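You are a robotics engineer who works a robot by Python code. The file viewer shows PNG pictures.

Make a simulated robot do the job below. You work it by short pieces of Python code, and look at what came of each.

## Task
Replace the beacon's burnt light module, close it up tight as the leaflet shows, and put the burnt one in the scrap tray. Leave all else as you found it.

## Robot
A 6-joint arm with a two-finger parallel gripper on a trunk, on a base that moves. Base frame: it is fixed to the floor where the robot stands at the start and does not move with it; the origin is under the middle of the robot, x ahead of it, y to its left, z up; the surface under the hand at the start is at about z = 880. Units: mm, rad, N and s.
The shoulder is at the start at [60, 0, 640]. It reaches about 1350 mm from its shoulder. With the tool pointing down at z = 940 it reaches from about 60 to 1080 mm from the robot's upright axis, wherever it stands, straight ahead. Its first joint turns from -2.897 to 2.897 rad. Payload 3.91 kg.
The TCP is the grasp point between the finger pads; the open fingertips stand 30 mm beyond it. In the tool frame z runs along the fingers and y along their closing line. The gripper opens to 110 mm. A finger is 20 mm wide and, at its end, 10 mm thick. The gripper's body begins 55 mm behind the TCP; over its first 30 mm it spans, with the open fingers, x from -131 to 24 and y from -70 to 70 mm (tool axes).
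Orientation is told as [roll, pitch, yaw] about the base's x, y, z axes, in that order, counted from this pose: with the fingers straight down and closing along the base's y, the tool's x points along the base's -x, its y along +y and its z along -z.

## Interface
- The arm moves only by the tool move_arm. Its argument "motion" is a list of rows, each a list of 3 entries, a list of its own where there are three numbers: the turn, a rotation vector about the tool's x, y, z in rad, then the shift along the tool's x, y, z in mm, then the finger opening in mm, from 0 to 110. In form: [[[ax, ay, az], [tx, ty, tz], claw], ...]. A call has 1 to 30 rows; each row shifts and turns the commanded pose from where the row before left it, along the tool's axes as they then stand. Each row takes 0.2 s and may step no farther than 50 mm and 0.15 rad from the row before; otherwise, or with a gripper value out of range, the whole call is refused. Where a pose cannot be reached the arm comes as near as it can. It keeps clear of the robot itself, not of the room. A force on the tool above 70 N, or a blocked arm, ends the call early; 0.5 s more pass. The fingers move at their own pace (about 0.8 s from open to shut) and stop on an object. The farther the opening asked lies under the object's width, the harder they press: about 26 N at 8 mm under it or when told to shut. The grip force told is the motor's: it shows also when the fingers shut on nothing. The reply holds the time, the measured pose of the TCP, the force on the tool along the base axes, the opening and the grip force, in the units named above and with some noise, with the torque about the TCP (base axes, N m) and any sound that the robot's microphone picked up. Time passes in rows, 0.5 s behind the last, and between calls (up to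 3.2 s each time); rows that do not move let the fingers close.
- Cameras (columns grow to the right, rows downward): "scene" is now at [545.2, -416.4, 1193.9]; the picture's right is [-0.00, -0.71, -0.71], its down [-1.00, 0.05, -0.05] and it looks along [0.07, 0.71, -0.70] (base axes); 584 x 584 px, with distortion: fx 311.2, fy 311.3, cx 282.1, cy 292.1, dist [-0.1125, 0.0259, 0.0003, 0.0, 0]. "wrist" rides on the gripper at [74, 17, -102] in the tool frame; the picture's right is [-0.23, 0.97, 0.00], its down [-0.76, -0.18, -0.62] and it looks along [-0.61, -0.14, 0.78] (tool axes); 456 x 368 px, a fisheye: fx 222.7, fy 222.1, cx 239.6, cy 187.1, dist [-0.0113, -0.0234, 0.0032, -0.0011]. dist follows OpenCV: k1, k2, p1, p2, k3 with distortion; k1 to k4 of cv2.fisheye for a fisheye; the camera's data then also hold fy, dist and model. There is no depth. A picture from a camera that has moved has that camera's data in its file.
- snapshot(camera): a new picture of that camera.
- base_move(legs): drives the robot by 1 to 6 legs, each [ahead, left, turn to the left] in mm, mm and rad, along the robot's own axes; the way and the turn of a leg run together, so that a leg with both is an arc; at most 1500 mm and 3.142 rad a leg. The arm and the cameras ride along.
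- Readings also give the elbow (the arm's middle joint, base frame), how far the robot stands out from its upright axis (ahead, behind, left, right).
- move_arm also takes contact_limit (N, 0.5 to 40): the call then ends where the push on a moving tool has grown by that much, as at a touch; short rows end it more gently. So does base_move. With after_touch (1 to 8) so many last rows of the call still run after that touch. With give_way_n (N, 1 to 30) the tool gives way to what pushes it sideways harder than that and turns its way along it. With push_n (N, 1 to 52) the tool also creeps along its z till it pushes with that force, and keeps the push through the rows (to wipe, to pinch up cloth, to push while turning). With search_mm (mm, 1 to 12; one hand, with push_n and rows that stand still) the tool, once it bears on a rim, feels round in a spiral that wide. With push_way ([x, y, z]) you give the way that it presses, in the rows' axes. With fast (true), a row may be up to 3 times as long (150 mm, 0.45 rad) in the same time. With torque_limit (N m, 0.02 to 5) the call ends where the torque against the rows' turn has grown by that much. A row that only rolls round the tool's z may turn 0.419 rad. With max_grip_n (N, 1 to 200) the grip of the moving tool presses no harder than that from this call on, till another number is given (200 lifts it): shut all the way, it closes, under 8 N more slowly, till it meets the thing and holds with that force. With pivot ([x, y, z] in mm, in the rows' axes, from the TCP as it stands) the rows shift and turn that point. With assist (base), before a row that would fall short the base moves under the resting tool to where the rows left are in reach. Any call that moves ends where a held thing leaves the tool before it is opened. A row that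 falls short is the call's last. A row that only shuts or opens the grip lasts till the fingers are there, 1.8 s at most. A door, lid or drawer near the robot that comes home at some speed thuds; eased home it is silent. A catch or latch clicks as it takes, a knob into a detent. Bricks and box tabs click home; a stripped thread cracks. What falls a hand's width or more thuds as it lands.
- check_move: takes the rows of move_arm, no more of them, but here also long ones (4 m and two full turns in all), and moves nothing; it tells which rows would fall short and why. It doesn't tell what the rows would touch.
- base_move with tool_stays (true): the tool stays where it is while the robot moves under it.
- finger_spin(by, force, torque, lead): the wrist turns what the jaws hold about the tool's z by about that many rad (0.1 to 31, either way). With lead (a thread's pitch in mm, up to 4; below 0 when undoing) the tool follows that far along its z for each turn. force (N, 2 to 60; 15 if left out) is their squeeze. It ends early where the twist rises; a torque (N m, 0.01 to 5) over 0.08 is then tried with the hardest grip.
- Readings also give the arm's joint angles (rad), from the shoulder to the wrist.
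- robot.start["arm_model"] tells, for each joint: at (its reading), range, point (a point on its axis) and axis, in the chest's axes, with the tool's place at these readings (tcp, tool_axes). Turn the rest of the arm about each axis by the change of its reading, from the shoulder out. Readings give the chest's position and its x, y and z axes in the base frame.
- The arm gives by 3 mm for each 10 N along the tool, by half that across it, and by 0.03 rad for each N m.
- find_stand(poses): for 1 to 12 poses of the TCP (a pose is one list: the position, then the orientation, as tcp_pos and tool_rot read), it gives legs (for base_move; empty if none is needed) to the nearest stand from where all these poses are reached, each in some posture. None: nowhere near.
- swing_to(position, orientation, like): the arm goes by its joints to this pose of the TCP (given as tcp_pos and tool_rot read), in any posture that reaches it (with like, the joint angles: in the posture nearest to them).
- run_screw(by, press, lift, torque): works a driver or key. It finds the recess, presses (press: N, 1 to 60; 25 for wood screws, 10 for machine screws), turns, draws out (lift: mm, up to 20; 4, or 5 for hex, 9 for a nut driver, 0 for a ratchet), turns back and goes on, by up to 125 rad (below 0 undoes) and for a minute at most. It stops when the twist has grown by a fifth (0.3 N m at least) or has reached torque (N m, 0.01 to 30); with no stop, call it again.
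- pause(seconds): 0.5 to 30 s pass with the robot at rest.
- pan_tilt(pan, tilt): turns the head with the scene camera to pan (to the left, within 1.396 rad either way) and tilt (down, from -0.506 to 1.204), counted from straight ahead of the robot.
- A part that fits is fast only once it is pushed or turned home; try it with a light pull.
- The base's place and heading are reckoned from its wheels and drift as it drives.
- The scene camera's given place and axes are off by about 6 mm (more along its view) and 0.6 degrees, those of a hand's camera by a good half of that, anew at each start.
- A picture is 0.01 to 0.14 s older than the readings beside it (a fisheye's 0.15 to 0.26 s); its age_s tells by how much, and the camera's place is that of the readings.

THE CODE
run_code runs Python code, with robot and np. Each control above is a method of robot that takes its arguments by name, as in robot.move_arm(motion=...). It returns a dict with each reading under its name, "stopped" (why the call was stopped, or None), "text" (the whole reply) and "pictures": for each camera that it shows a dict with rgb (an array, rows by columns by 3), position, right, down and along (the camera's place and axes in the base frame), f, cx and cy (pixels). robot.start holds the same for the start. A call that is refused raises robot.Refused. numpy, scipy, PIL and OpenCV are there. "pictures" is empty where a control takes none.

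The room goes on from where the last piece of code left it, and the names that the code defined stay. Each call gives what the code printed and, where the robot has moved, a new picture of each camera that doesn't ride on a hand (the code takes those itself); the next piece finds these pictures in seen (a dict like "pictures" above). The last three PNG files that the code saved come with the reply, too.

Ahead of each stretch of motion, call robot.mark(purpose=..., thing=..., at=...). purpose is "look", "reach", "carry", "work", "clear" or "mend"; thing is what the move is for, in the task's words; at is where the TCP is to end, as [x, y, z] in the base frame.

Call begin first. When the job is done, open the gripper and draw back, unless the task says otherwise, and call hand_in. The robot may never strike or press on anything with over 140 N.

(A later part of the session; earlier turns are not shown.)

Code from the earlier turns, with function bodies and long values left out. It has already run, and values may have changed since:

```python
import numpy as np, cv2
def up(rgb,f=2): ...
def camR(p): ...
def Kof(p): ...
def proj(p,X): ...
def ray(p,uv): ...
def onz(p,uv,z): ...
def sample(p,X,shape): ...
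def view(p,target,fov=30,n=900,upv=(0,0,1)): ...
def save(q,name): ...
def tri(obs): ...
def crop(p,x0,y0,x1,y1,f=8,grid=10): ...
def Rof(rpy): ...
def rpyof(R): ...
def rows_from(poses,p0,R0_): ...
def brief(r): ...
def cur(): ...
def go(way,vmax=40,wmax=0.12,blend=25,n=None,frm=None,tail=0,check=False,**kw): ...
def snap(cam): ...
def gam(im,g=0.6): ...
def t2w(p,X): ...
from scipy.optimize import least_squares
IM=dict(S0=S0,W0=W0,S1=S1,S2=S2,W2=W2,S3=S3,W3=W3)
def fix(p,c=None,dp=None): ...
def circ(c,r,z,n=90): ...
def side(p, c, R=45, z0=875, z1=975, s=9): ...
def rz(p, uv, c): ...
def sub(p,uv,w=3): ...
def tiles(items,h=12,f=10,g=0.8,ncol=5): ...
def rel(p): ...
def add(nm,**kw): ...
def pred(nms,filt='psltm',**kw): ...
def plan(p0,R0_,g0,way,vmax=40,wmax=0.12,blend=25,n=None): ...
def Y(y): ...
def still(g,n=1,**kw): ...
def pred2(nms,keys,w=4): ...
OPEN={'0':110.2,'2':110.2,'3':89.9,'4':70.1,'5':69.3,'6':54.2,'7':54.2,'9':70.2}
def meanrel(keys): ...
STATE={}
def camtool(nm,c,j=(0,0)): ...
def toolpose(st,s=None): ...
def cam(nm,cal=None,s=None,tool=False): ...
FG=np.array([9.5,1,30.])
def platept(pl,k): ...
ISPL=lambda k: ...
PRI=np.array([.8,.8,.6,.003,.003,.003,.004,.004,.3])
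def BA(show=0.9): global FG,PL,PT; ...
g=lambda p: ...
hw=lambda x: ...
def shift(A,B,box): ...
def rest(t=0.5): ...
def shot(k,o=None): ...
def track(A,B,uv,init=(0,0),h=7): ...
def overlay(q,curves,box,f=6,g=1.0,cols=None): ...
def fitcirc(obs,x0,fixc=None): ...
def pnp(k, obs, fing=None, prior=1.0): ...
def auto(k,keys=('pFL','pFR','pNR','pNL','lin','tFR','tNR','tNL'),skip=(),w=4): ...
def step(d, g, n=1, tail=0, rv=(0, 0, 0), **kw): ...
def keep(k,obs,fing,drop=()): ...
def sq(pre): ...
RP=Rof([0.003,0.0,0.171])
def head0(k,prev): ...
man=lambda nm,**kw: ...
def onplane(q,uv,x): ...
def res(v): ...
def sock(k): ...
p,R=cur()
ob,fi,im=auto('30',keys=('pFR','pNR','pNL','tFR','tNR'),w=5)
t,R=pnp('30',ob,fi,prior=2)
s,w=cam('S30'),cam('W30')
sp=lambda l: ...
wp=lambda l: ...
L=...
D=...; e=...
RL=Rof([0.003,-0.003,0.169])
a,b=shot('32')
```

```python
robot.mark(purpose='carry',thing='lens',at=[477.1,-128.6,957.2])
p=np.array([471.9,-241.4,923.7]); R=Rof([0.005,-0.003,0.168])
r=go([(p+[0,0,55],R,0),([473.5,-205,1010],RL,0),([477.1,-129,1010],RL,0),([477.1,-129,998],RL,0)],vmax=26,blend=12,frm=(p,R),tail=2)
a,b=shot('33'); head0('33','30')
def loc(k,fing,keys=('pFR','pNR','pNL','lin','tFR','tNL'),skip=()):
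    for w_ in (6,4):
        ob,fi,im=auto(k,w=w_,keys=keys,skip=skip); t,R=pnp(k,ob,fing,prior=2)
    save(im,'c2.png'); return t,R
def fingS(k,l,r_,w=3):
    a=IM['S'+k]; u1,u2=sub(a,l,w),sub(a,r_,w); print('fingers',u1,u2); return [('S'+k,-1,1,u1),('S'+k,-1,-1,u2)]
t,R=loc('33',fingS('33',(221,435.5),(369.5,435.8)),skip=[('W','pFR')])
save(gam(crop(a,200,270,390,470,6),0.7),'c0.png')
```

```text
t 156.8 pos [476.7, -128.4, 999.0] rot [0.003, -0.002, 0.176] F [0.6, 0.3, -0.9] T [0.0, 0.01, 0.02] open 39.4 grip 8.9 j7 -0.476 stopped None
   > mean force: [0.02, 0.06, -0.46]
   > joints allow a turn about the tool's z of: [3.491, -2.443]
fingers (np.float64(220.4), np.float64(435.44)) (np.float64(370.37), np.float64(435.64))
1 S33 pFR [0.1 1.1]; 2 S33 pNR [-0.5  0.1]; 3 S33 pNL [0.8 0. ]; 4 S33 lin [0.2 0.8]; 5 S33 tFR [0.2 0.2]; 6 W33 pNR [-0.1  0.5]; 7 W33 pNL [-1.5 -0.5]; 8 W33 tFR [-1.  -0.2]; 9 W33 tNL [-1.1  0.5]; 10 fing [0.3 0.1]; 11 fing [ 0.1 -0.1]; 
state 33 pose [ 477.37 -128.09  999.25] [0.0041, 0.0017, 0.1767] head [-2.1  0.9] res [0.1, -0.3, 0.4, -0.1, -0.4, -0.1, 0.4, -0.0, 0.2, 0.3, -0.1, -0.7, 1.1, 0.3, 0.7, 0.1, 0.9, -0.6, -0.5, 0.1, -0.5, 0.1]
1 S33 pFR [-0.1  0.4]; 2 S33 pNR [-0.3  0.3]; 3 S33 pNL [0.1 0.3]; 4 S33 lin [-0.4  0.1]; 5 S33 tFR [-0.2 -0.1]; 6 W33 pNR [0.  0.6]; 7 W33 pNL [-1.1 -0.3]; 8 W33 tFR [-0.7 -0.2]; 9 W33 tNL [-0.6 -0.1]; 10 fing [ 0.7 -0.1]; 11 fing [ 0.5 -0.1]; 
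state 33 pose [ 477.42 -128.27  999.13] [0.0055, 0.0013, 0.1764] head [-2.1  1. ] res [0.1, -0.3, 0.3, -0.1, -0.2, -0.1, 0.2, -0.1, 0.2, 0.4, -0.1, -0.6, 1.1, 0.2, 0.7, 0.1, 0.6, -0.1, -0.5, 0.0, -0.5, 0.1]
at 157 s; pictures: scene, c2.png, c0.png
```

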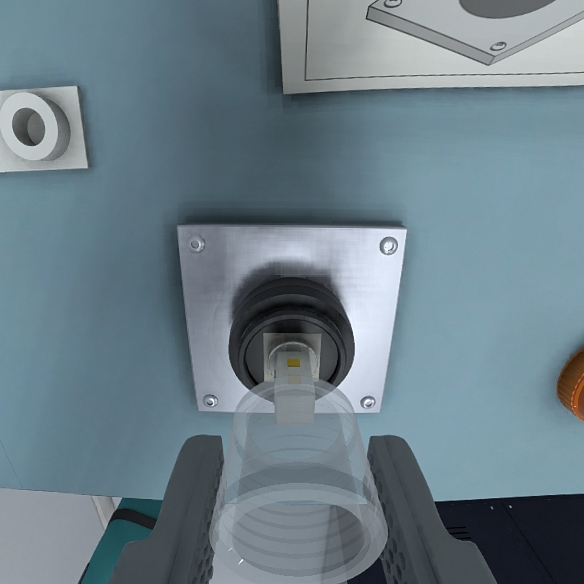

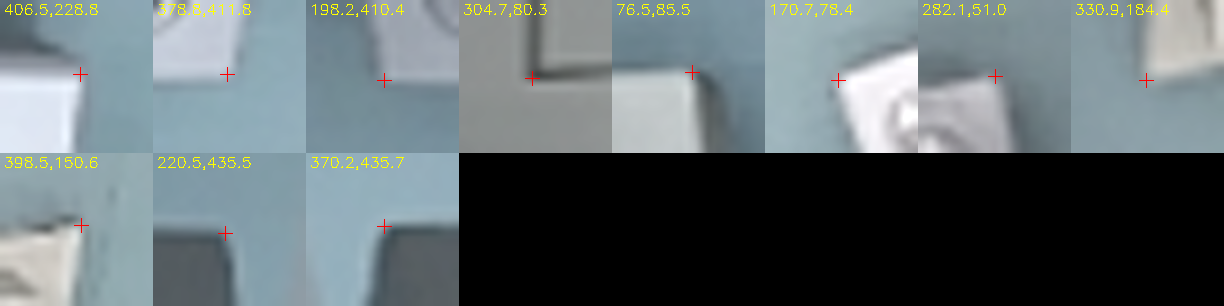

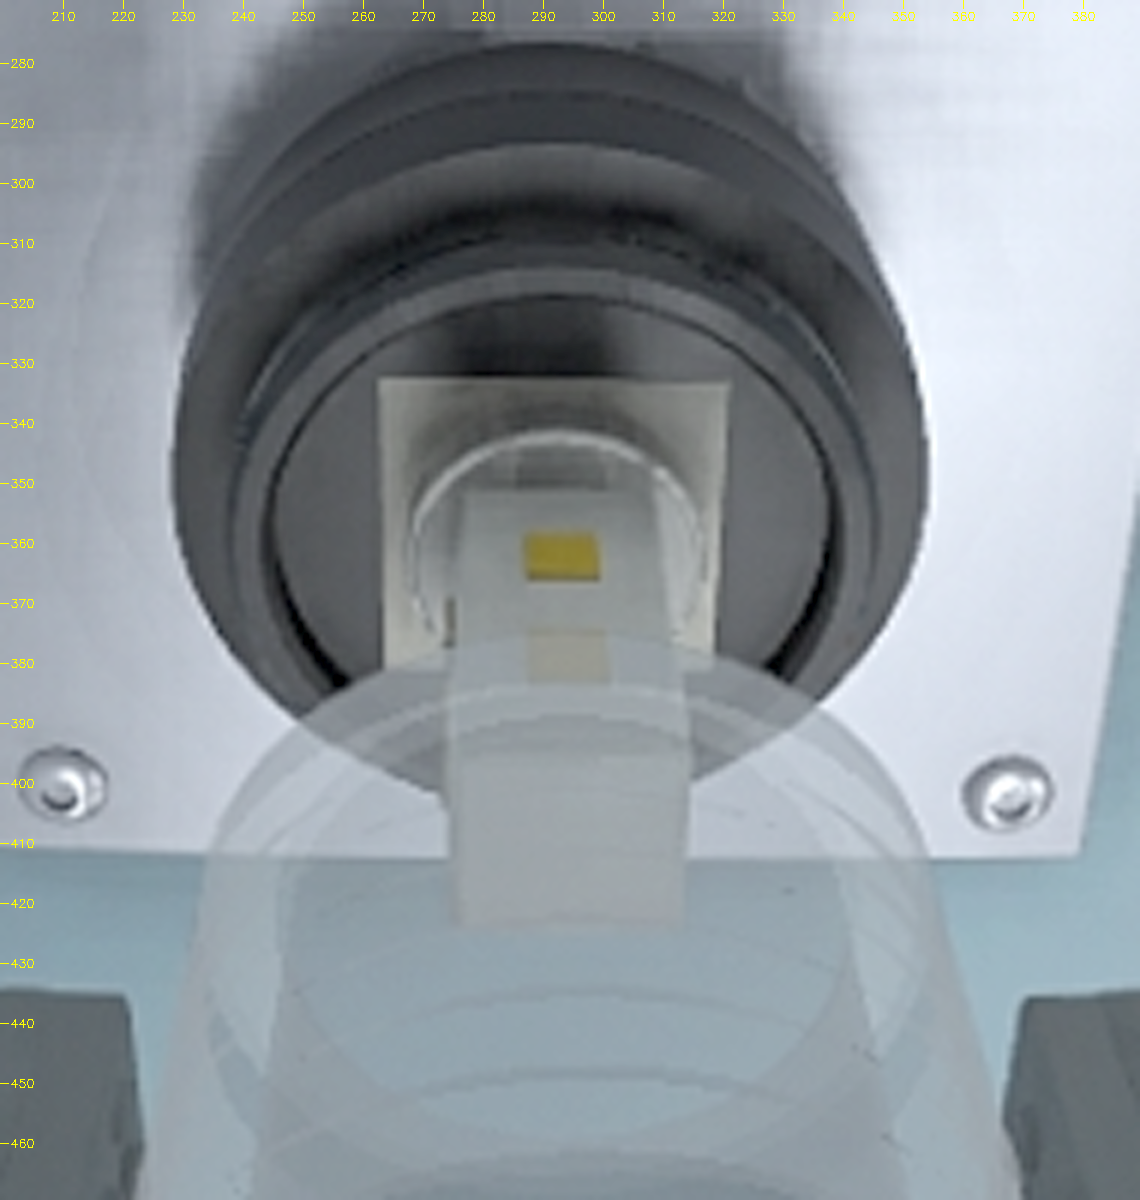

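```python
st_,wt_=cam('S33',tool=True),cam('W33',tool=True)
sp=lambda l:np.array(l,float)/6+[200,270]-0.5
LB,e=fitcirc([(st_,sp([(570,632),(300,720),(850,730),(215,835),(925,845)])),(wt_,[(238,119.8)])],[0,0,20,44]); print('lens bottom in tool',LB,e)
t12,R12=toolpose('12'); print('from the seat',R12.T@(np.array([477.0,-128.3,913.5])-t12))
LBt=np.array([LB[0],LB[1],LB[3]]); X=t+R@LBt; print('now',X)
d=np.array([477.1,-128.2,922.0])-X; print(d)
r=go([(t+d*[1,1,0.25],R,0),(t+d,R,0)],vmax=12,blend=6,frm=(t,R),tail=2)
a,b=shot('34'); head0('34','33')
t,R=loc('34',fingS('34',(220.5,435.5),(370.3,435.7)),keys=('pFR','pNR','pNL','lin','tNL'),skip=[('W','pFR'),('S','pNR'),('S','pNL')]); print('lens bottom',t+R@LBt)
save(gam(crop(a,200,300,390,480,6),0.6),'c0.png')
```

```text
lens bottom in tool [-0.31 -0.25 20.07 43.78] 0.05
from the seat [ 0.467  0.224 43.67 ]
now [ 477.672 -128.235  955.349]
[ -0.572   0.035 -33.349]
t 158.5 pos [476.0, -127.7, 966.2] rot [0.001, -0.002, 0.176] F [-0.2, 0.0, -0.4] T [-0.01, 0.0, 0.0] open 39.4 grip 8.9 j7 -0.476 stopped None
   > mean force: [0.06, -0.02, -0.42]
   > joints allow a turn about the tool's z of: [3.491, -2.443]
fingers (np.float64(220.53), np.float64(435.49)) (np.float64(370.41), np.float64(435.64))
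1 S34 pFR [0.2 2.8]; 2 S34 lin [-1.1  1.7]; 3 W34 pNR [-0.2 -0.6]; 4 W34 pNL [ 0.  -1.3]; 5 W34 tNL [ 0.7 -0.4]; 6 fing [0.8 0.1]; 7 fing [ 0.5 -0.1]; 
state 34 pose [ 477.15 -127.91  965.42] [0.0016, 0.0006, 0.1741] head [-3.1  1. ] res [0.1, -0.2, 0.0, 0.1, -0.1, -0.2, 0.2, 0.1, 0.1, -0.1, -0.1, -0.0, -0.1, 0.1]
1 S34 pFR [-0.4  0.1]; 2 S34 lin [-0.2 -0. ]; 3 W34 pNR [0.1 0.1]; 4 W34 pNL [-0.3 -0. ]; 5 W34 tNL [-0.1  0.1]; 6 fing [0.2 0.1]; 7 fing [-0.  -0.1]; 
state 34 pose [ 477.12 -127.89  965.54] [0.0011, 0.0005, 0.1741] head [-3.  1.] res [0.1, -0.2, 0.0, 0.1, 0.0, -0.1, 0.3, 0.0, 0.1, -0.1, -0.1, -0.0, -0.1, 0.1]
lens bottom [ 477.442 -128.036  921.759]
at 159 s; pictures: scene, c2.png, c0.png
```

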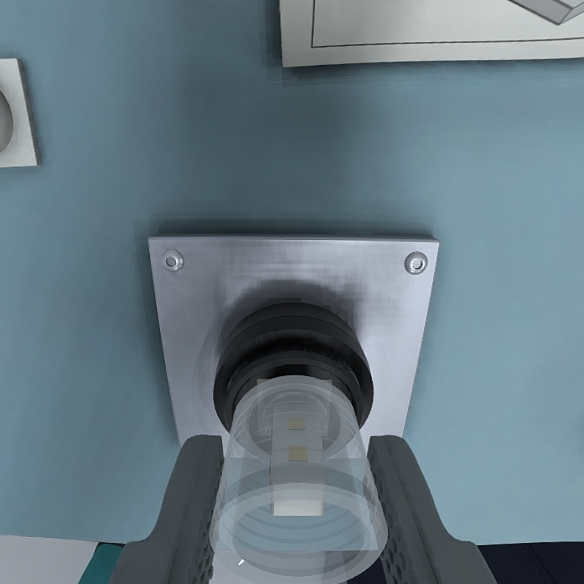

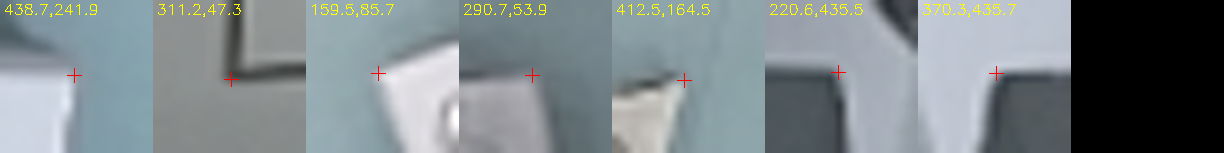

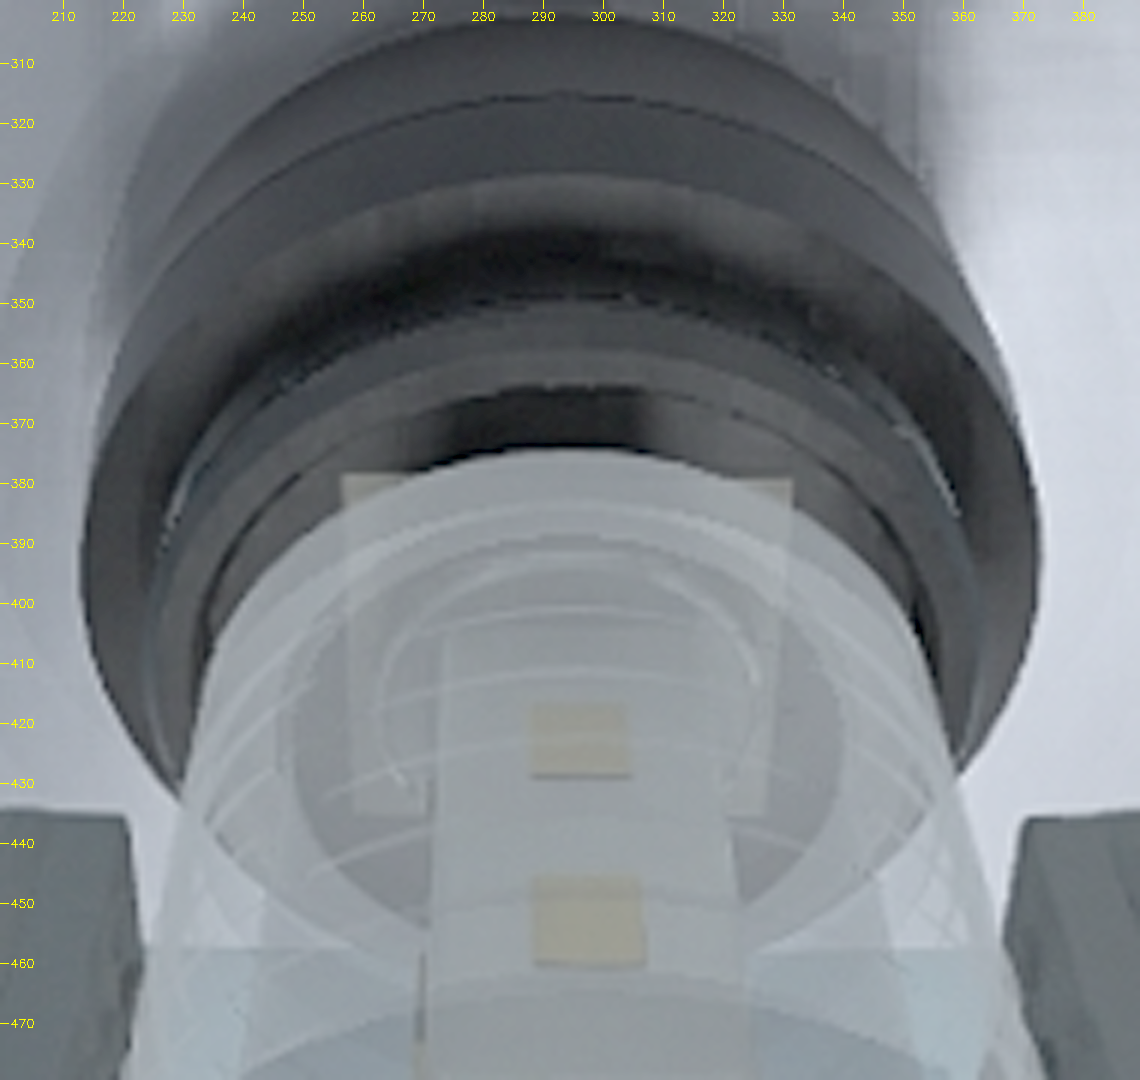

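```python
r=step([-0.1,0,-11],0,n=7,tail=1,contact_limit=3.5)
a,b=shot('35'); head0('35','34')
t,R=loc('35',fingS('35',(220.5,435.5),(370.3,435.7)),keys=('pFR','pNR','pNL','lin','tNL'),skip=[('W','pFR'),('S','pNR'),('S','pNL')]); print('lens bottom',t+R@LBt)
save(np.hstack([gam(crop(IM['S12'],200,300,390,480,3),0.6),gam(crop(a,200,300,390,480,3),0.6)]),'c0.png')
```

```text
t 160.3 pos [477.0, -129.2, 958.3] rot [0.003, -0.004, 0.176] F [1.7, 0.2, 0.9] T [0.05, -0.04, -0.02] open 39.4 grip 9.6 j7 -0.48 stopped stopped in row 6: the force on the tool changed by as much as was asked; the commanded pose now lies on the row's line, as far along as the tool got
   > joints allow a turn about the tool's z of: [3.491, -2.443]
   > stopped in row 6: the force on the tool changed by as much as was asked; the commanded pose now lies on the row's line, as far along as the tool got
fingers (np.float64(220.24), np.float64(433.38)) (np.float64(368.54), np.float64(435.58))
1 S35 pFR [ 1.9 -0.7]; 2 S35 lin [ 1.5 -2.2]; 3 W35 pNR [-0.3  1. ]; 4 W35 pNL [-1.   0.2]; 5 W35 tNL [-0.2  0.2]; 6 fing [-0.1 -1. ]; 7 fing [-1.6 -0.3]; 
state 35 pose [ 476.94 -128.6   958.  ] [0.0045, -0.0016, 0.1756] head [-1.6  2.1] res [-0.1, -0.1, 0.0, -0.0, -0.5, -0.5, 0.1, 0.0, -0.0, -0.0, 0.0, 1.1, 0.2, -0.5]
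1 S35 pFR [-0.4  0.2]; 2 S35 lin [-0.1  0.1]; 3 W35 pNR [0.5 0.3]; 4 W35 pNL [-0.3  0.2]; 5 W35 tNL [0.  0.3]; 6 fing [-0. -0.]; 7 fing [-0.8  0.5]; 
state 35 pose [ 476.91 -128.52  958.12] [0.003, -0.0012, 0.1761] head [-1.4  2. ] res [0.0, -0.2, 0.0, -0.0, -0.3, -0.4, 0.3, -0.1, 0.0, -0.2, -0.1, 1.2, 0.1, -0.4]
lens bottom [ 477.292 -128.575  914.341]
at 160 s; pictures: scene, c2.png, c0.png
```

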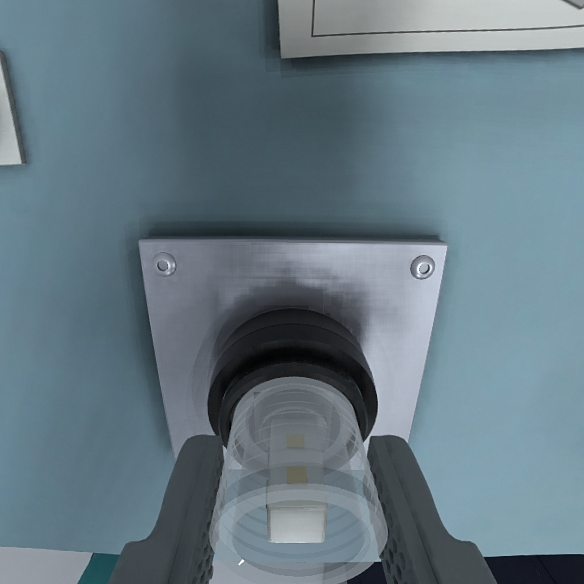

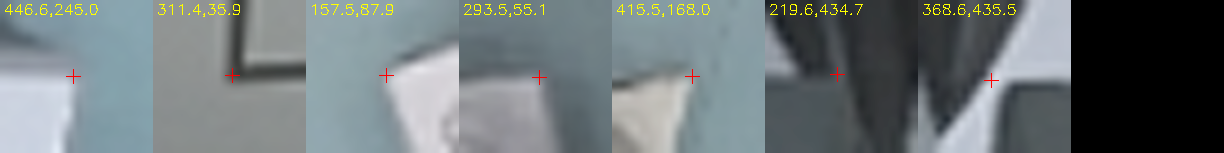

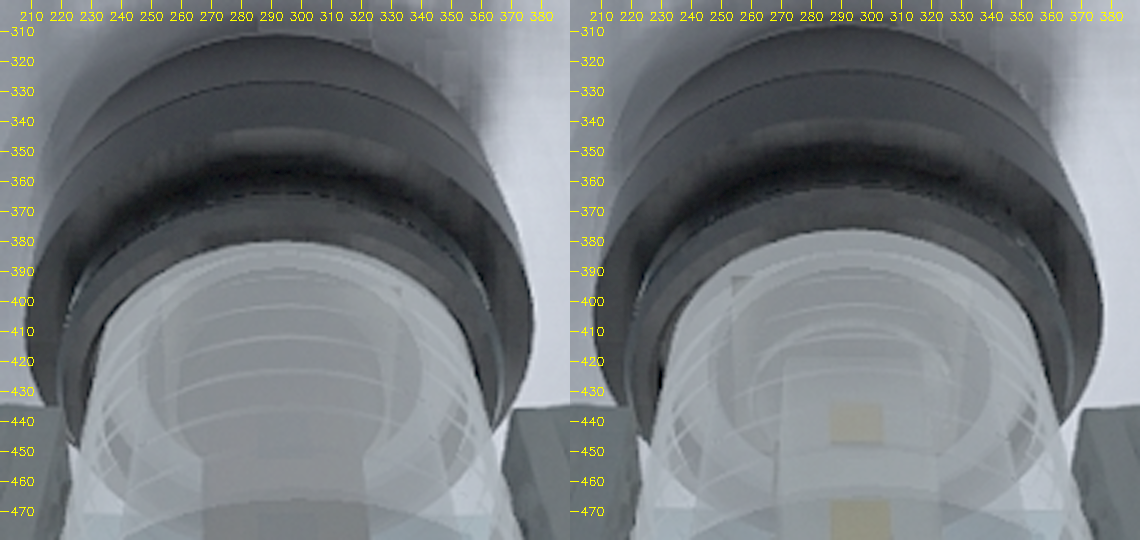

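```python
robot.mark(purpose='clear',thing='lens',at=[477,-128.6,994])
still(54)
a,b=shot('36'); head0('36','34')
t,R=loc('36',fingS('36',(194.5,434.8),(396,435.2)),keys=('pFR','pNR','pNL','lin','tNL'),skip=[('W','pFR'),('S','pNR'),('S','pNL')])
save(np.hstack([gam(crop(IM['S11'],200,300,400,584,3),0.6),gam(crop(a,200,300,400,584,3),0.6)]),'c0.png')
cs=[circ([476.8,-128.4],15,951),circ([476.8,-128.4],20,951)]
save(np.hstack([overlay(cam('S11'),cs,(200,440,400,584),3,0.7),overlay(cam('S36'),cs,(200,440,400,584),3,0.7)]),'c1.png')
```

```text
t 161.2 pos [476.7, -129.1, 958.2] rot [0.003, -0.002, 0.176] F [-0.2, 0.1, 0.4] T [-0.03, -0.02, 0.01] open 54.4 grip 0.1 j7 -0.48 stopped None
   > mean force: [-0.17, 0.18, -0.2]
   > joints allow a turn about the tool's z of: [3.491, -2.443]
fingers (np.float64(193.66), np.float64(434.63)) (np.float64(396.63), np.float64(435.22))
1 S36 pFR [ 1.  -0.4]; 2 S36 lin [ 0.7 -0.9]; 3 W36 pNR [0.2 0.6]; 4 W36 pNL [-0.5  0.1]; 5 W36 tNL [-0.3 -0. ]; 6 fing [-0.1 -0. ]; 7 fing [0. 0.]; 
state 36 pose [ 476.66 -128.97  958.3 ] [0.0047, 0.0006, 0.1754] head [-3.   0.8] res [-0.1, -0.1, 0.0, -0.0, -0.4, -0.2, 0.1, 0.2, 0.0, -0.0, 0.1, 0.1, 0.0, 0.0]
1 S36 pFR [-0.4  0. ]; 2 S36 lin [-0.1  0.1]; 3 W36 pNR [0.3 0.2]; 4 W36 pNL [-0.2 -0.1]; 5 W36 tNL [0.1 0.5]; 6 fing [-0.1 -0.1]; 7 fing [ 0.  -0.1]; 
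state 36 pose [ 476.6  -128.79  958.32] [0.0021, 0.0002, 0.1756] head [-2.8  0.7] res [0.0, -0.1, 0.0, -0.0, -0.2, -0.3, 0.2, 0.1, 0.1, -0.2, -0.0, 0.1, -0.0, 0.0]
at 161 s; pictures: scene, c2.png, c0.png, c1.png
```

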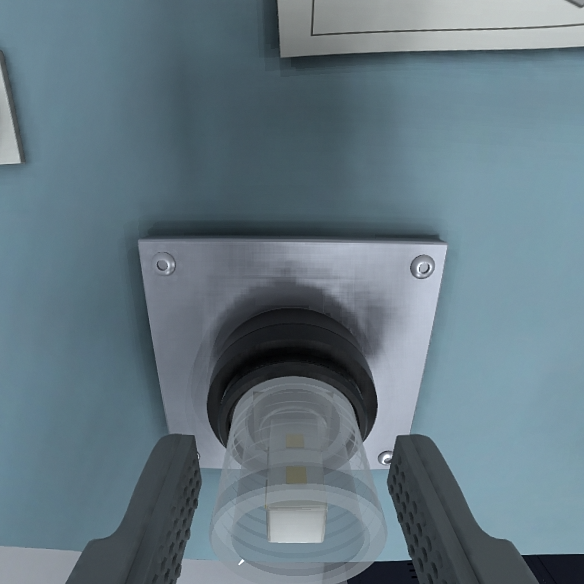

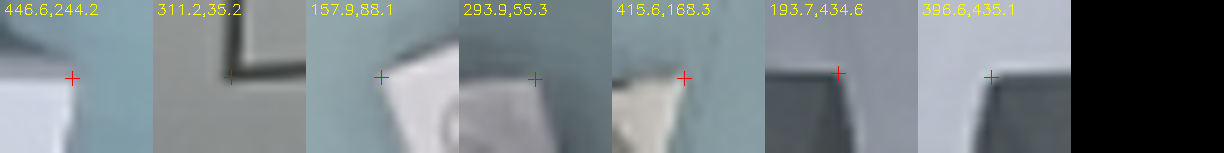

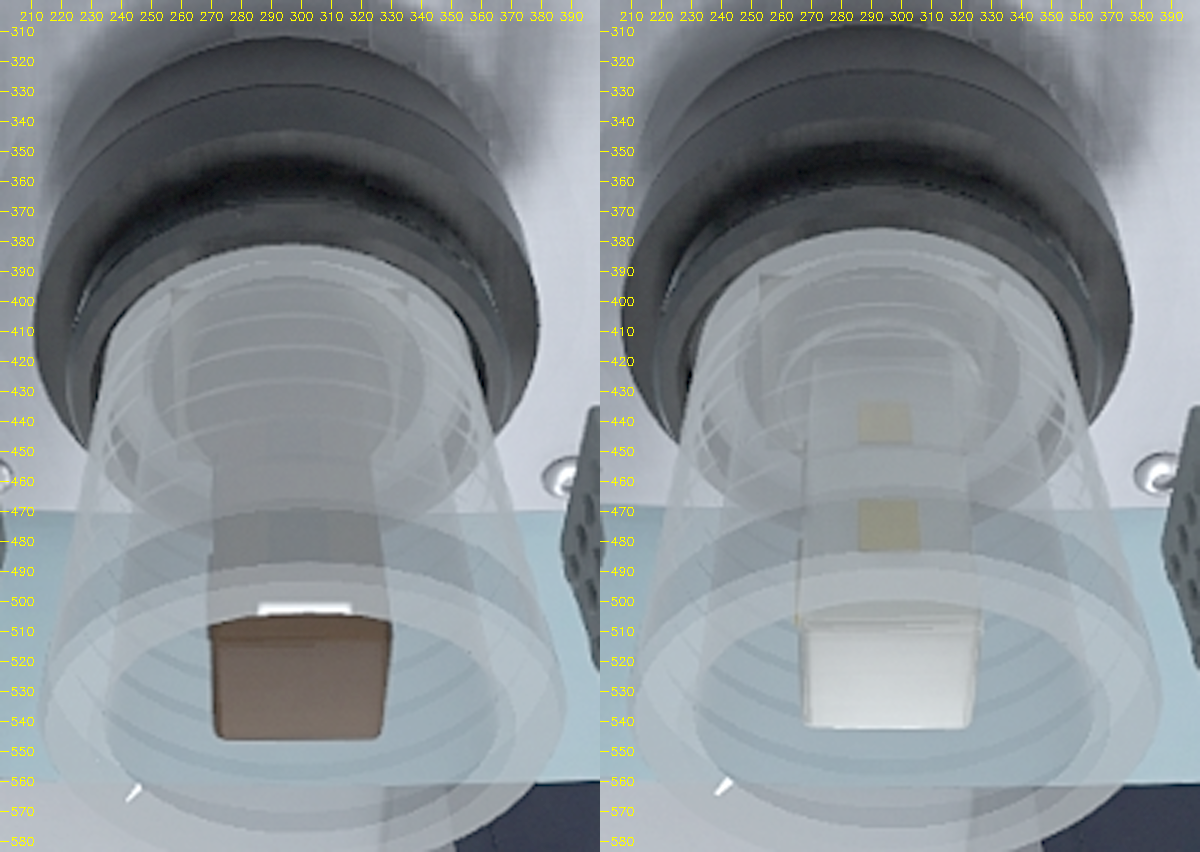

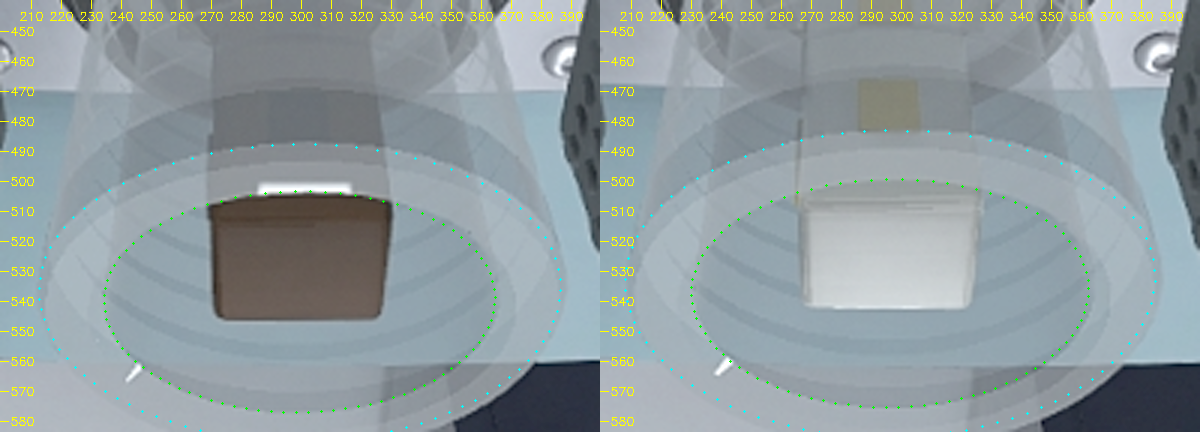

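```python
robot.mark(purpose='reach',thing='beacon dome',at=[475,-334.6,926])
RD=Rof([0.002,0,1.2])
r=go([(t+[0,0,36],R,54),([476.5,-160,998],Y(0.35),72),([475,-320,992],Y(1.15),72),([475,-334.6,980],RD,72),([475,-334.6,968],RD,72)],vmax=32,wmax=0.13,blend=14,frm=(t,R),tail=2)
a,b=shot('37'); head0('37','36')
save(gam(crop(a,190,280,400,500,5),0.8),'c0.png'); save(gam(crop(b,185,80,295,190,9),0.8),'c1.png')
```

```text
t 164.0 pos [474.7, -336.1, 966.3] rot [-0.001, -0.002, 1.196] F [-0.1, 0.0, -0.4] T [0.01, 0.02, -0.01] open 72.3 grip 0.0 j7 -1.88 stopped None
   > mean force: [0.18, 0.24, -0.24]
   > joints allow a turn about the tool's z of: [4.887, -1.047]
at 164 s; pictures: scene, c0.png, c1.png
```

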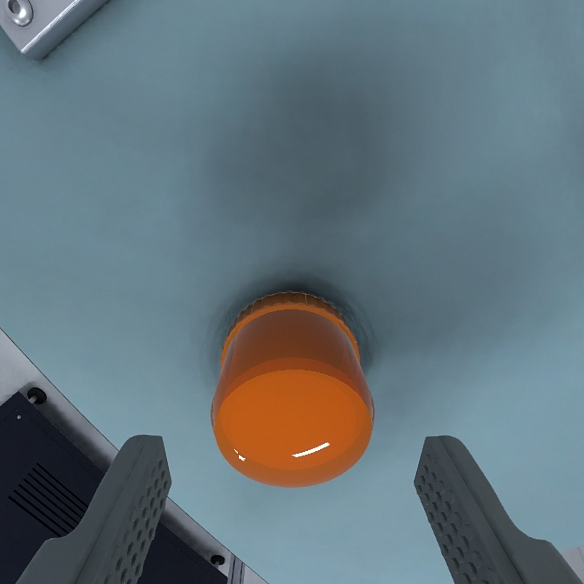

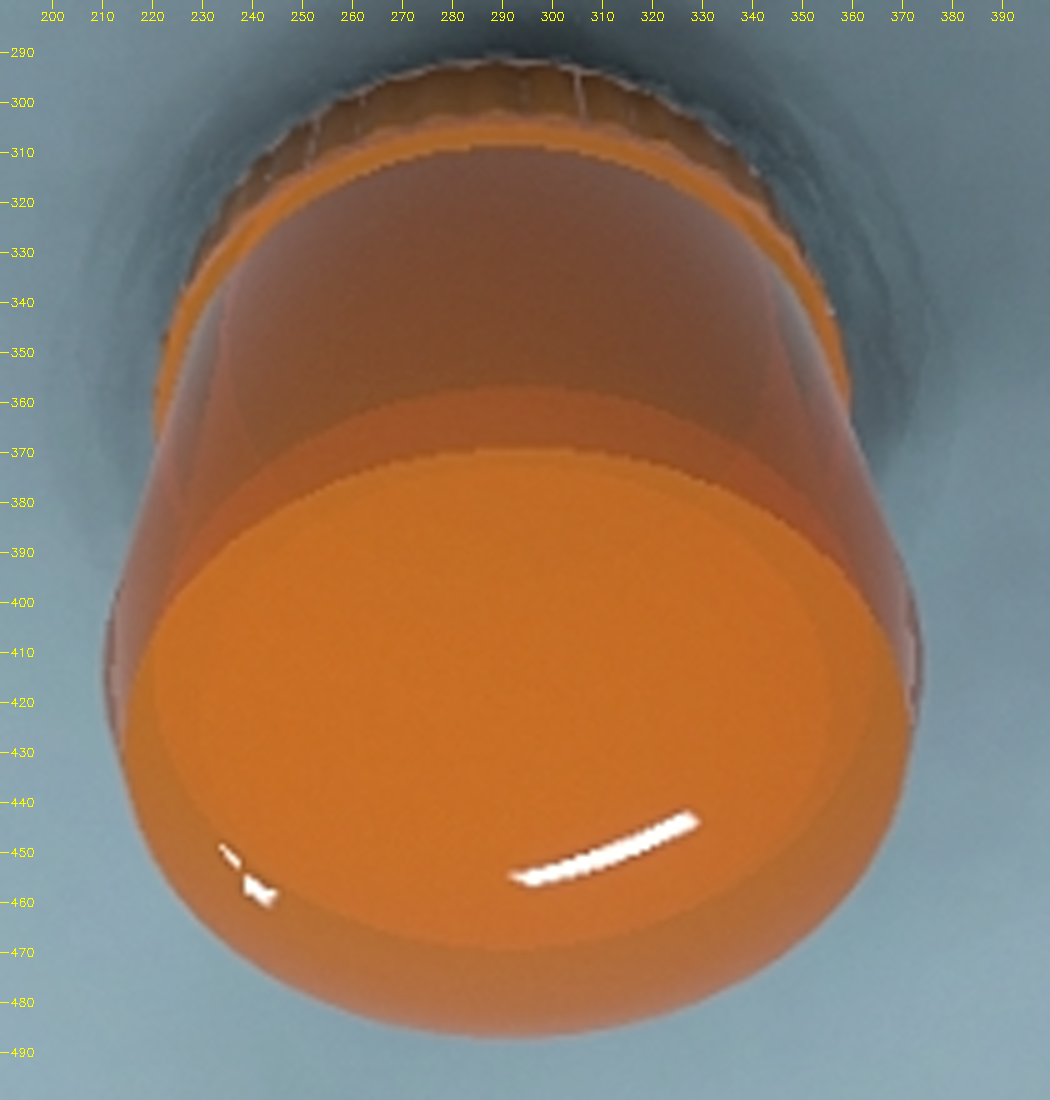

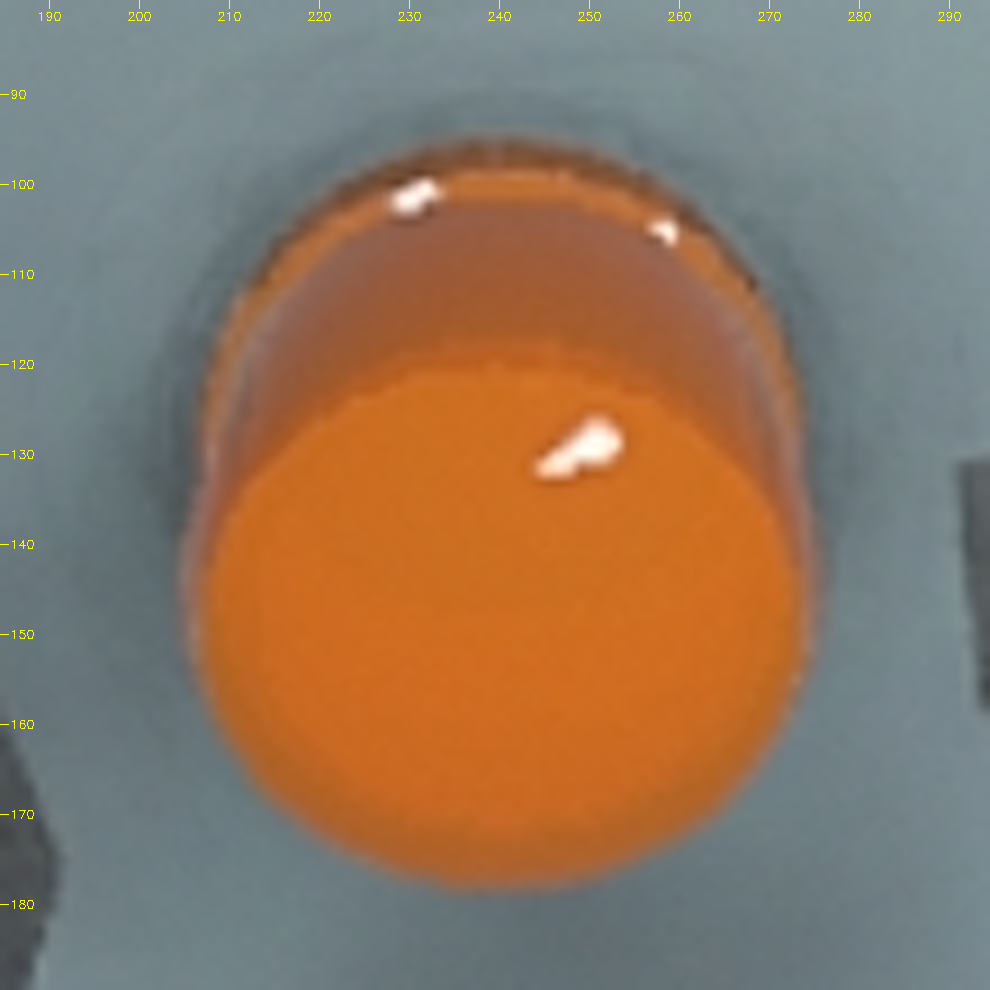

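```python
def headonly(k,fing):
    def res(v):
        s=np.r_[np.zeros(6),v]
        return np.r_[np.concatenate([(proj(cam(nm,None,s,True),[sx*FG[0],sy*((OPEN[k]+v[2])/2+FG[1]),FG[2]])[0]-uv)/0.4 for nm,sx,sy,uv in fing]),v/PRI[6:]]
    o=least_squares(res,np.zeros(3),x_scale='jac'); STATE[k]=np.r_[STATE.get(k,np.zeros(9))[:6],o.x]; print('head',o.x*1000)
headonly('37',fingS('37',(162,435.5),(426,436.5)))
st_,wt_=cam('S37',tool=True),cam('W37',tool=True)
sp=lambda l:np.array(l,float)/5+[190,280]-0.5
wp=lambda l:np.array(l,float)/9+[185,80]-0.5
print('bottom',fitcirc([(st_,sp([(505,57),(360,92),(650,93),(270,155),(745,163)])),(wt_,wp([(500,133),(350,178),(655,178)]))],[0,0,29.5,86]))
print('collar in',fitcirc([(st_,sp([(505,146),(350,180),(660,180),(240,260),(770,262)])),(wt_,wp([(500,200),(350,246),(650,238)]))],[0,0,27,75]))
print('top',fitcirc([(st_,sp([(515,447),(300,492),(730,488),(126,720),(910,720)])),(wt_,wp([(500,360),(300,430),(700,428),(200,590),(800,590)]))],[0,0,25.5,40]))
print('far',fitcirc([(st_,sp([(515,1040),(300,993),(730,990),(160,880),(870,880)])),(wt_,wp([(505,892),(300,815),(700,820)]))],[0,0,25.5,40]))
```

```text
fingers (np.float64(161.35), np.float64(435.96)) (np.float64(425.59), np.float64(436.34))
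head [  -0.413   -2.775 -121.138]
bottom (array([-2.58,  0.2 , 28.22, 91.07]), np.float64(0.48))
collar in (array([-3.17,  0.47, 26.92, 73.54]), np.float64(0.48))
top (array([-2.76,  0.38, 24.33, 38.48]), np.float64(0.46))
far (array([-2.25,  0.28, 24.38, 38.46]), np.float64(1.03))
at 164 s; pictures: none, as the robot has not moved
```

```python
p,R=cur()
d=R@np.array([-2.8,0.35,39.7])
r=go([(p+d*[1,1,0.35],R,72),(p+d,R,72)],vmax=14,blend=8,tail=2)
a,b=shot('38'); head0('38','37'); headonly('38',fingS('38',(161.4,436),(425.6,436.3)))
save(np.hstack([gam(crop(IM['S8'],160,330,430,584,2),0.8),gam(crop(a,160,330,430,584,2),0.8)]),'c0.png')
save(np.hstack([gam(crop(IM['W6'],180,95,300,225,5),0.8),gam(crop(b,180,95,300,225,5),0.8)]),'c1.png')
def dome_edges(k):
    # the collar's inner top edge (bright ring to darker wall) in both cameras -> circle in the tool frame
    c=np.array(DC,float)
    for it in range(3):
        obs=[]
        for nm,a0,half in (('S'+k,np.pi,0.95),('W'+k,0.22,0.9)):
            q=cam(nm,tool=True); ch=q['rgb'].astype(np.float32); ch=ch[...,0]-ch[...,2]*0.8; pts=[]
            for an in np.linspace(a0-half,a0+half,25):
                rr=np.linspace(-1.5,1.5,31) if it else np.linspace(-2,2,41)
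                X=np.c_[c[0]+(c[2]+rr)*np.cos(an),c[1]+(c[2]+rr)*np.sin(an),np.full(len(rr),c[3])]; uv=proj(q,X).astype(np.float32)
                v=cv2.remap(ch,uv[None,:,0],uv[None,:,1],cv2.INTER_CUBIC)[0]; gr=np.convolve(np.gradient(v),np.ones(5)/5,'same'); pts.append(uv[np.argmax(gr)])
            obs.append((q,np.array(pts)))
        def res(v): return np.concatenate([np.linalg.norm(onz(q,p_,v[2])[:,:2]-v[:2],axis=1)-c[2] for q,p_ in obs])
        o=least_squares(res,c[[0,1,3]],loss='soft_l1',f_scale=0.2); c[[0,1,3]]=o.x
    return c.round(2),np.median(np.abs(o.fun)).round(2)
DC=[0,0,27,34]
for k in ('4','5','6','7','38'): print(k,dome_edges(k))
```

```text
t 165.5 pos [475.1, -332.4, 927.7] rot [-0.001, -0.002, 1.195] F [-0.6, 1.0, -0.1] T [0.01, 0.0, 0.01] open 72.3 grip 0.0 j7 -1.874 stopped None
   > mean force: [0.08, 0.0, 0.11]
   > joints allow a turn about the tool's z of: [4.887, -1.047]
fingers (np.float64(161.55), np.float64(436.05)) (np.float64(425.63), np.float64(436.41))
head [  -0.605   -2.894 -157.207]
Traceback (most recent call last):
  File "code64", line 6, in <module>
    save(np.hstack([gam(crop(IM['S8'],160,330,430,584,2),0.8),gam(crop(a,160,330,430,584,2),0.8)]),'c0.png')
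                             ~~^^^^^^
KeyError: 'S8'
at 166 s; pictures: scene
```

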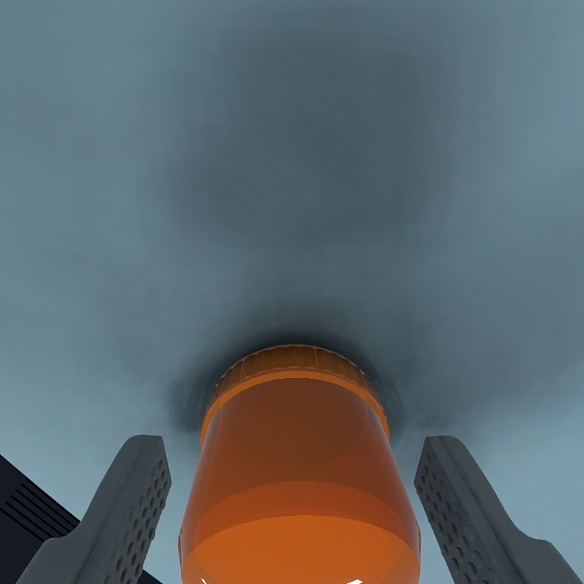

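```python
def dome_edges(k):
    c=np.array(DC,float)
    for it in range(3):
        obs=[]
        for nm,a0,half in (('S'+k,np.pi,0.95),('W'+k,0.22,0.9)):
            q=cam(nm,tool=True); ch=q['rgb'].astype(np.float32); ch=np.ascontiguousarray(ch[...,0]-ch[...,2]*0.8); pts=[]
            for an in np.linspace(a0-half,a0+half,25):
                rr=np.linspace(-1.5,1.5,31) if it else np.linspace(-2,2,41)
                X=np.c_[c[0]+(c[2]+rr)*np.cos(an),c[1]+(c[2]+rr)*np.sin(an),np.full(len(rr),c[3])]; uv=proj(q,X).astype(np.float32)
                v=cv2.remap(ch,uv[None,:,0].copy(),uv[None,:,1].copy(),cv2.INTER_CUBIC)[0]; gr=np.convolve(np.gradient(v),np.ones(5)/5,'same'); pts.append(uv[np.argmax(gr)])
            obs.append((q,np.array(pts)))
        def res(v): return np.concatenate([np.linalg.norm(onz(q,p_,v[2])[:,:2]-v[:2],axis=1)-c[2] for q,p_ in obs])
        o=least_squares(res,c[[0,1,3]],loss='soft_l1',f_scale=0.2); c[[0,1,3]]=o.x
    return c.round(2),np.median(np.abs(o.fun)).round(2)
DC=[0,0,27,34]
for k in ('4','5','6','7','38'):
    c,e=dome_edges(k); t_,R_=toolpose(k); print(k,c,e,'world',t_+R_@c[[0,1,3]])
c,_=dome_edges('38')
save(np.hstack([overlay(cam('S38',tool=True),[circ(c,27,c[3])],(160,330,430,530),2,0.8)[:400],overlay(cam('W38',tool=True),[circ(c,27,c[3])],(180,95,300,175),5,0.8)]),'c0.png')
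```

```text
4 [-0.96  0.7  27.   32.19] 0.09 world [ 477.323 -128.087  923.521]
5 [ 0.43  0.   27.   31.56] 0.07 world [ 476.802 -127.947  925.769]
6 [-0.56  0.05 27.   33.23] 0.08 world [ 477.029 -128.046  934.186]
7 [-0.55  0.01 27.   33.2 ] 0.09 world [ 476.333 -128.718  986.418]
38 [-0.14 -0.56 27.   34.25] 0.09 world [ 475.729 -332.424  893.451]
at 166 s; pictures: c0.png
```

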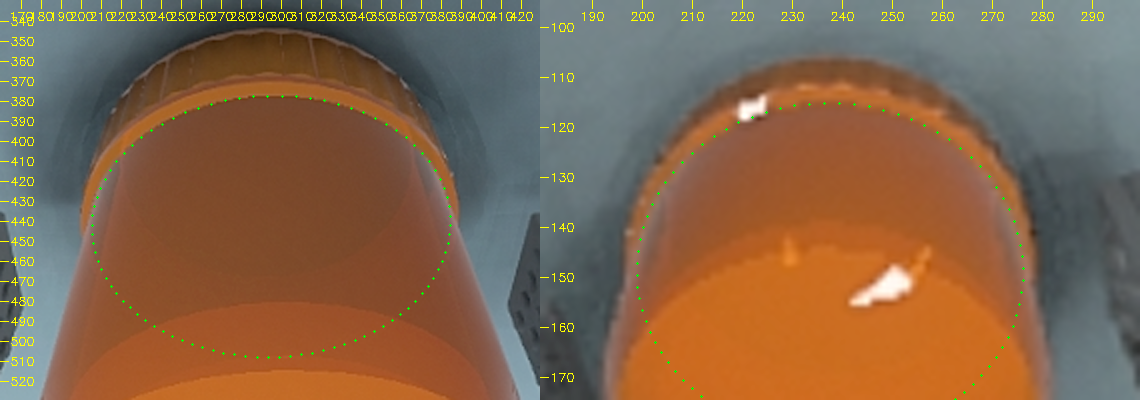

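```python
still(0,n=2,max_grip_n=20)
a,b=shot('39'); head0('39','38'); headonly('39',fingS('39',(191,437),(391.5,437.5))); print(dome_edges('39'))
robot.mark(purpose='carry',thing='beacon dome',at=[477,-128.1,967])
p,R=cur(); RS=Rof([0.004,0.001,2.4])
r=go([(p+[0,0,45],R,0),([476,-270,1012],Y(1.55),0),([477,-128.3,1014],RS,0),([477,-128.3,1004],RS,0)],vmax=32,wmax=0.13,blend=16,tail=2)
a,b=shot('40'); head0('40','39')
f40=fingS('40',(191,437),(391.5,437.5))
t,R=loc('40',f40,keys=('pFL','pFR','pNR','pNL','lin','tFR','tNR'),skip=[('S','pFR'),('W','pNL'),('W','pFL')])
c,e=dome_edges('40'); print(c,e,'collar in world',t+R@c[[0,1,3]])
```

```text
t 167.4 pos [475.1, -332.0, 927.8] rot [0.003, -0.004, 1.195] F [-0.6, -0.3, -0.6] T [-0.01, -0.03, 0.03] open 53.9 grip 18.3 j7 -1.873 stopped None
   > mean force: [0.09, -0.04, -0.06]
   > joints allow a turn about the tool's z of: [4.887, -1.047]
fingers (np.float64(193.58), np.float64(437.23)) (np.float64(391.5), np.float64(437.5))
head [   1.449   -2.782 -693.67 ]
(array([ 0.4 , -0.13, 27.  , 33.48]), np.float64(0.12))
t 171.2 pos [474.3, -129.2, 1003.6] rot [0.008, 0.01, 2.398] F [0.8, 0.0, -0.1] T [0.0, 0.0, 0.01] open 53.9 grip 18.3 j7 -2.695 stopped None
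   > mean force: [0.06, 0.24, -0.29]
   > joints allow a turn about the tool's z of: [5.585, -0.175]
fingers (np.float64(189.4), np.float64(437.09)) (np.float64(389.81), np.float64(437.7))
1 S40 pFL [-3.  -0.7]; 2 S40 pNR [-3.1 -1.1]; 3 S40 pNL [-4.2  0.8]; 4 S40 lin [-4.2 -0.8]; 5 S40 tFR [-3.6 -0. ]; 6 S40 tNR [-3.9  0.3]; 7 W40 pFR [ 1.8 -0.3]; 8 W40 pNR [ 0.7 -0.8]; 9 W40 tFR [ 1.1 -1.4]; 10 W40 tNR [ 0.6 -1.6]; 11 fing [-2.5 -0.2]; 12 fing [-3.3  0.4]; 
state 40 pose [ 474.84 -127.71 1004.33] [0.0117, 0.0138, 2.4] head [ 5.4 -2.6] res [-1.1, 0.6, 0.2, 0.3, 0.2, -0.6, 0.2, 0.0, -0.5, 0.1, -0.2, -0.1, -0.5, -0.2, -0.1, 0.4, -0.6, 0.9, -0.1, 1.1, 0.5, 0.3, 0.6, -0.6]
1 S40 pFL [ 0.9 -0.4]; 2 S40 pNR [-0.2 -0.1]; 3 S40 pNL [-0.2  0.7]; 4 S40 lin [ 0.5 -0.4]; 5 S40 tFR [ 0.5 -0.2]; 6 S40 tNR [0.3 0.1]; 7 W40 pFR [ 0.2 -0.3]; 8 W40 pNR [ 0.1 -0.5]; 9 W40 tFR [ 0.5 -0.6]; 10 W40 tNR [ 0.7 -1.3]; 11 fing [-0.1 -0.2]; 12 fing [-1.   0.8]; 
state 40 pose [ 474.71 -127.71 1004.28] [0.011, 0.0136, 2.3987] head [ 5.1 -2.5] res [-0.8, 0.4, 0.4, 0.4, 0.2, -0.4, -0.3, 0.3, -0.4, -0.0, -0.2, -0.3, -0.4, 0.2, -0.1, 0.3, -0.4, 0.6, -0.6, 1.3, 0.6, 0.2, 0.7, -0.7]
[ 0.35  0.22 27.   33.3 ] 0.12 collar in world [ 474.903 -128.689  970.995]
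at 171 s; pictures: scene, c2.png
```

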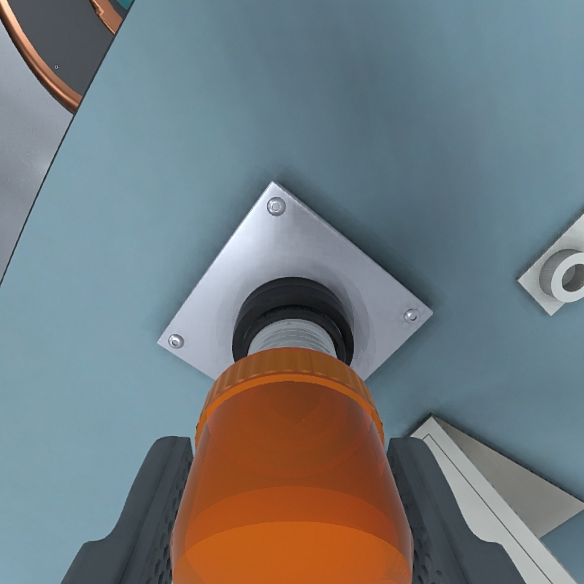

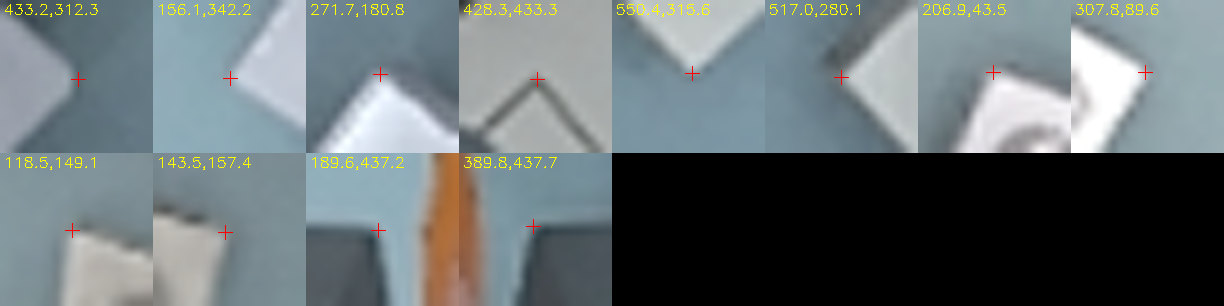

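```python
AX=np.array([477.1,-128.1]); DT=np.array([0.35,0.1,33.3])
T=np.r_[AX,933.3]-RS@DT
r=go([(np.r_[T[:2],994],RS,0),(T,RS,0)],vmax=11,blend=6,frm=(t,R),tail=2)
a,b=shot('41'); head0('41','40')
f41=fingS('41',(189.4,437.1),(389.8,437.7))
t,R=loc('41',f41,keys=('pFL','pFR','pNR','pNL','lin','tFR','tNR'),skip=[('S','pFR'),('W','pNL'),('W','pFL')])
c,e=dome_edges('41'); print(c,e,'collar in world',t+R@c[[0,1,3]],'rim',t+R@(c[[0,1,3]]+[0,0,12.5]))
save(np.hstack([gam(crop(IM['S6'],180,285,400,450,3),0.6),gam(crop(a,180,285,400,450,3),0.6)]),'c0.png')
```

```text
t 172.8 pos [477.5, -126.1, 966.8] rot [-0.001, -0.01, 2.407] F [-1.0, 0.4, -0.9] T [-0.03, 0.01, -0.01] open 53.9 grip 18.3 j7 -2.707 stopped None
   > mean force: [-0.12, -0.04, -0.51]
   > joints allow a turn about the tool's z of: [5.585, -0.175]
fingers (np.float64(189.28), np.float64(436.94)) (np.float64(390.23), np.float64(437.47))
1 S41 pFL [ 1.9 -2. ]; 2 S41 pNR [ 0.7 -2.5]; 3 S41 pNL [ 0.4 -1.7]; 4 S41 lin [ 3.1 -1.8]; 5 S41 tNR [ 1.3 -1. ]; 6 W41 pFR [0.3 1.3]; 7 W41 pNR [-0.3  1.2]; 8 W41 tFR [0.6 0.5]; 9 W41 tNR [0.3 0.5]; 10 fing [-0.6 -0.4]; 11 fing [-0.8  0.6]; 
state 41 pose [ 477.95 -126.73  967.07] [0.0015, -0.008, 2.4065] head [ 5.2 -2.9] res [-0.8, 0.2, 0.1, 0.6, 0.4, -0.7, -2.2, 0.4, 0.1, -0.8, -0.4, -0.1, -0.2, -0.4, -0.5, 0.4, -0.2, 0.3, 0.5, 0.5, 0.5, -0.3]
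1 S41 pFL [ 0.4 -0. ]; 2 S41 pNR [-0.  -0.6]; 3 S41 pNL [-0.5  0.7]; 4 S41 lin [ 1.  -2.8]; 5 S41 tNR [0.  0.9]; 6 W41 pFR [0.5 0.2]; 7 W41 pNR [0.2 0.4]; 8 W41 tFR [ 0.5 -0.3]; 9 W41 tNR [ 0.5 -0.6]; 10 fing [-0.5 -0.7]; 11 fing [-0.7  0.3]; 
state 41 pose [ 477.24 -126.25  967.17] [0.0001, 0.0026, 2.4065] head [ 5.2 -2.9] res [-0.5, -0.1, 0.1, 0.5, 0.4, -0.6, -1.9, 1.2, -0.0, -1.0, -0.3, -0.3, -0.2, -0.5, -0.4, 0.2, -0.5, 0.6, 0.5, 0.5, 0.5, -0.3]
[ 0.35  0.23 27.   33.43] 0.1 collar in world [ 477.403 -126.713  933.745] rim [ 477.426 -126.735  921.245]
at 173 s; pictures: scene, c2.png, c0.png
```

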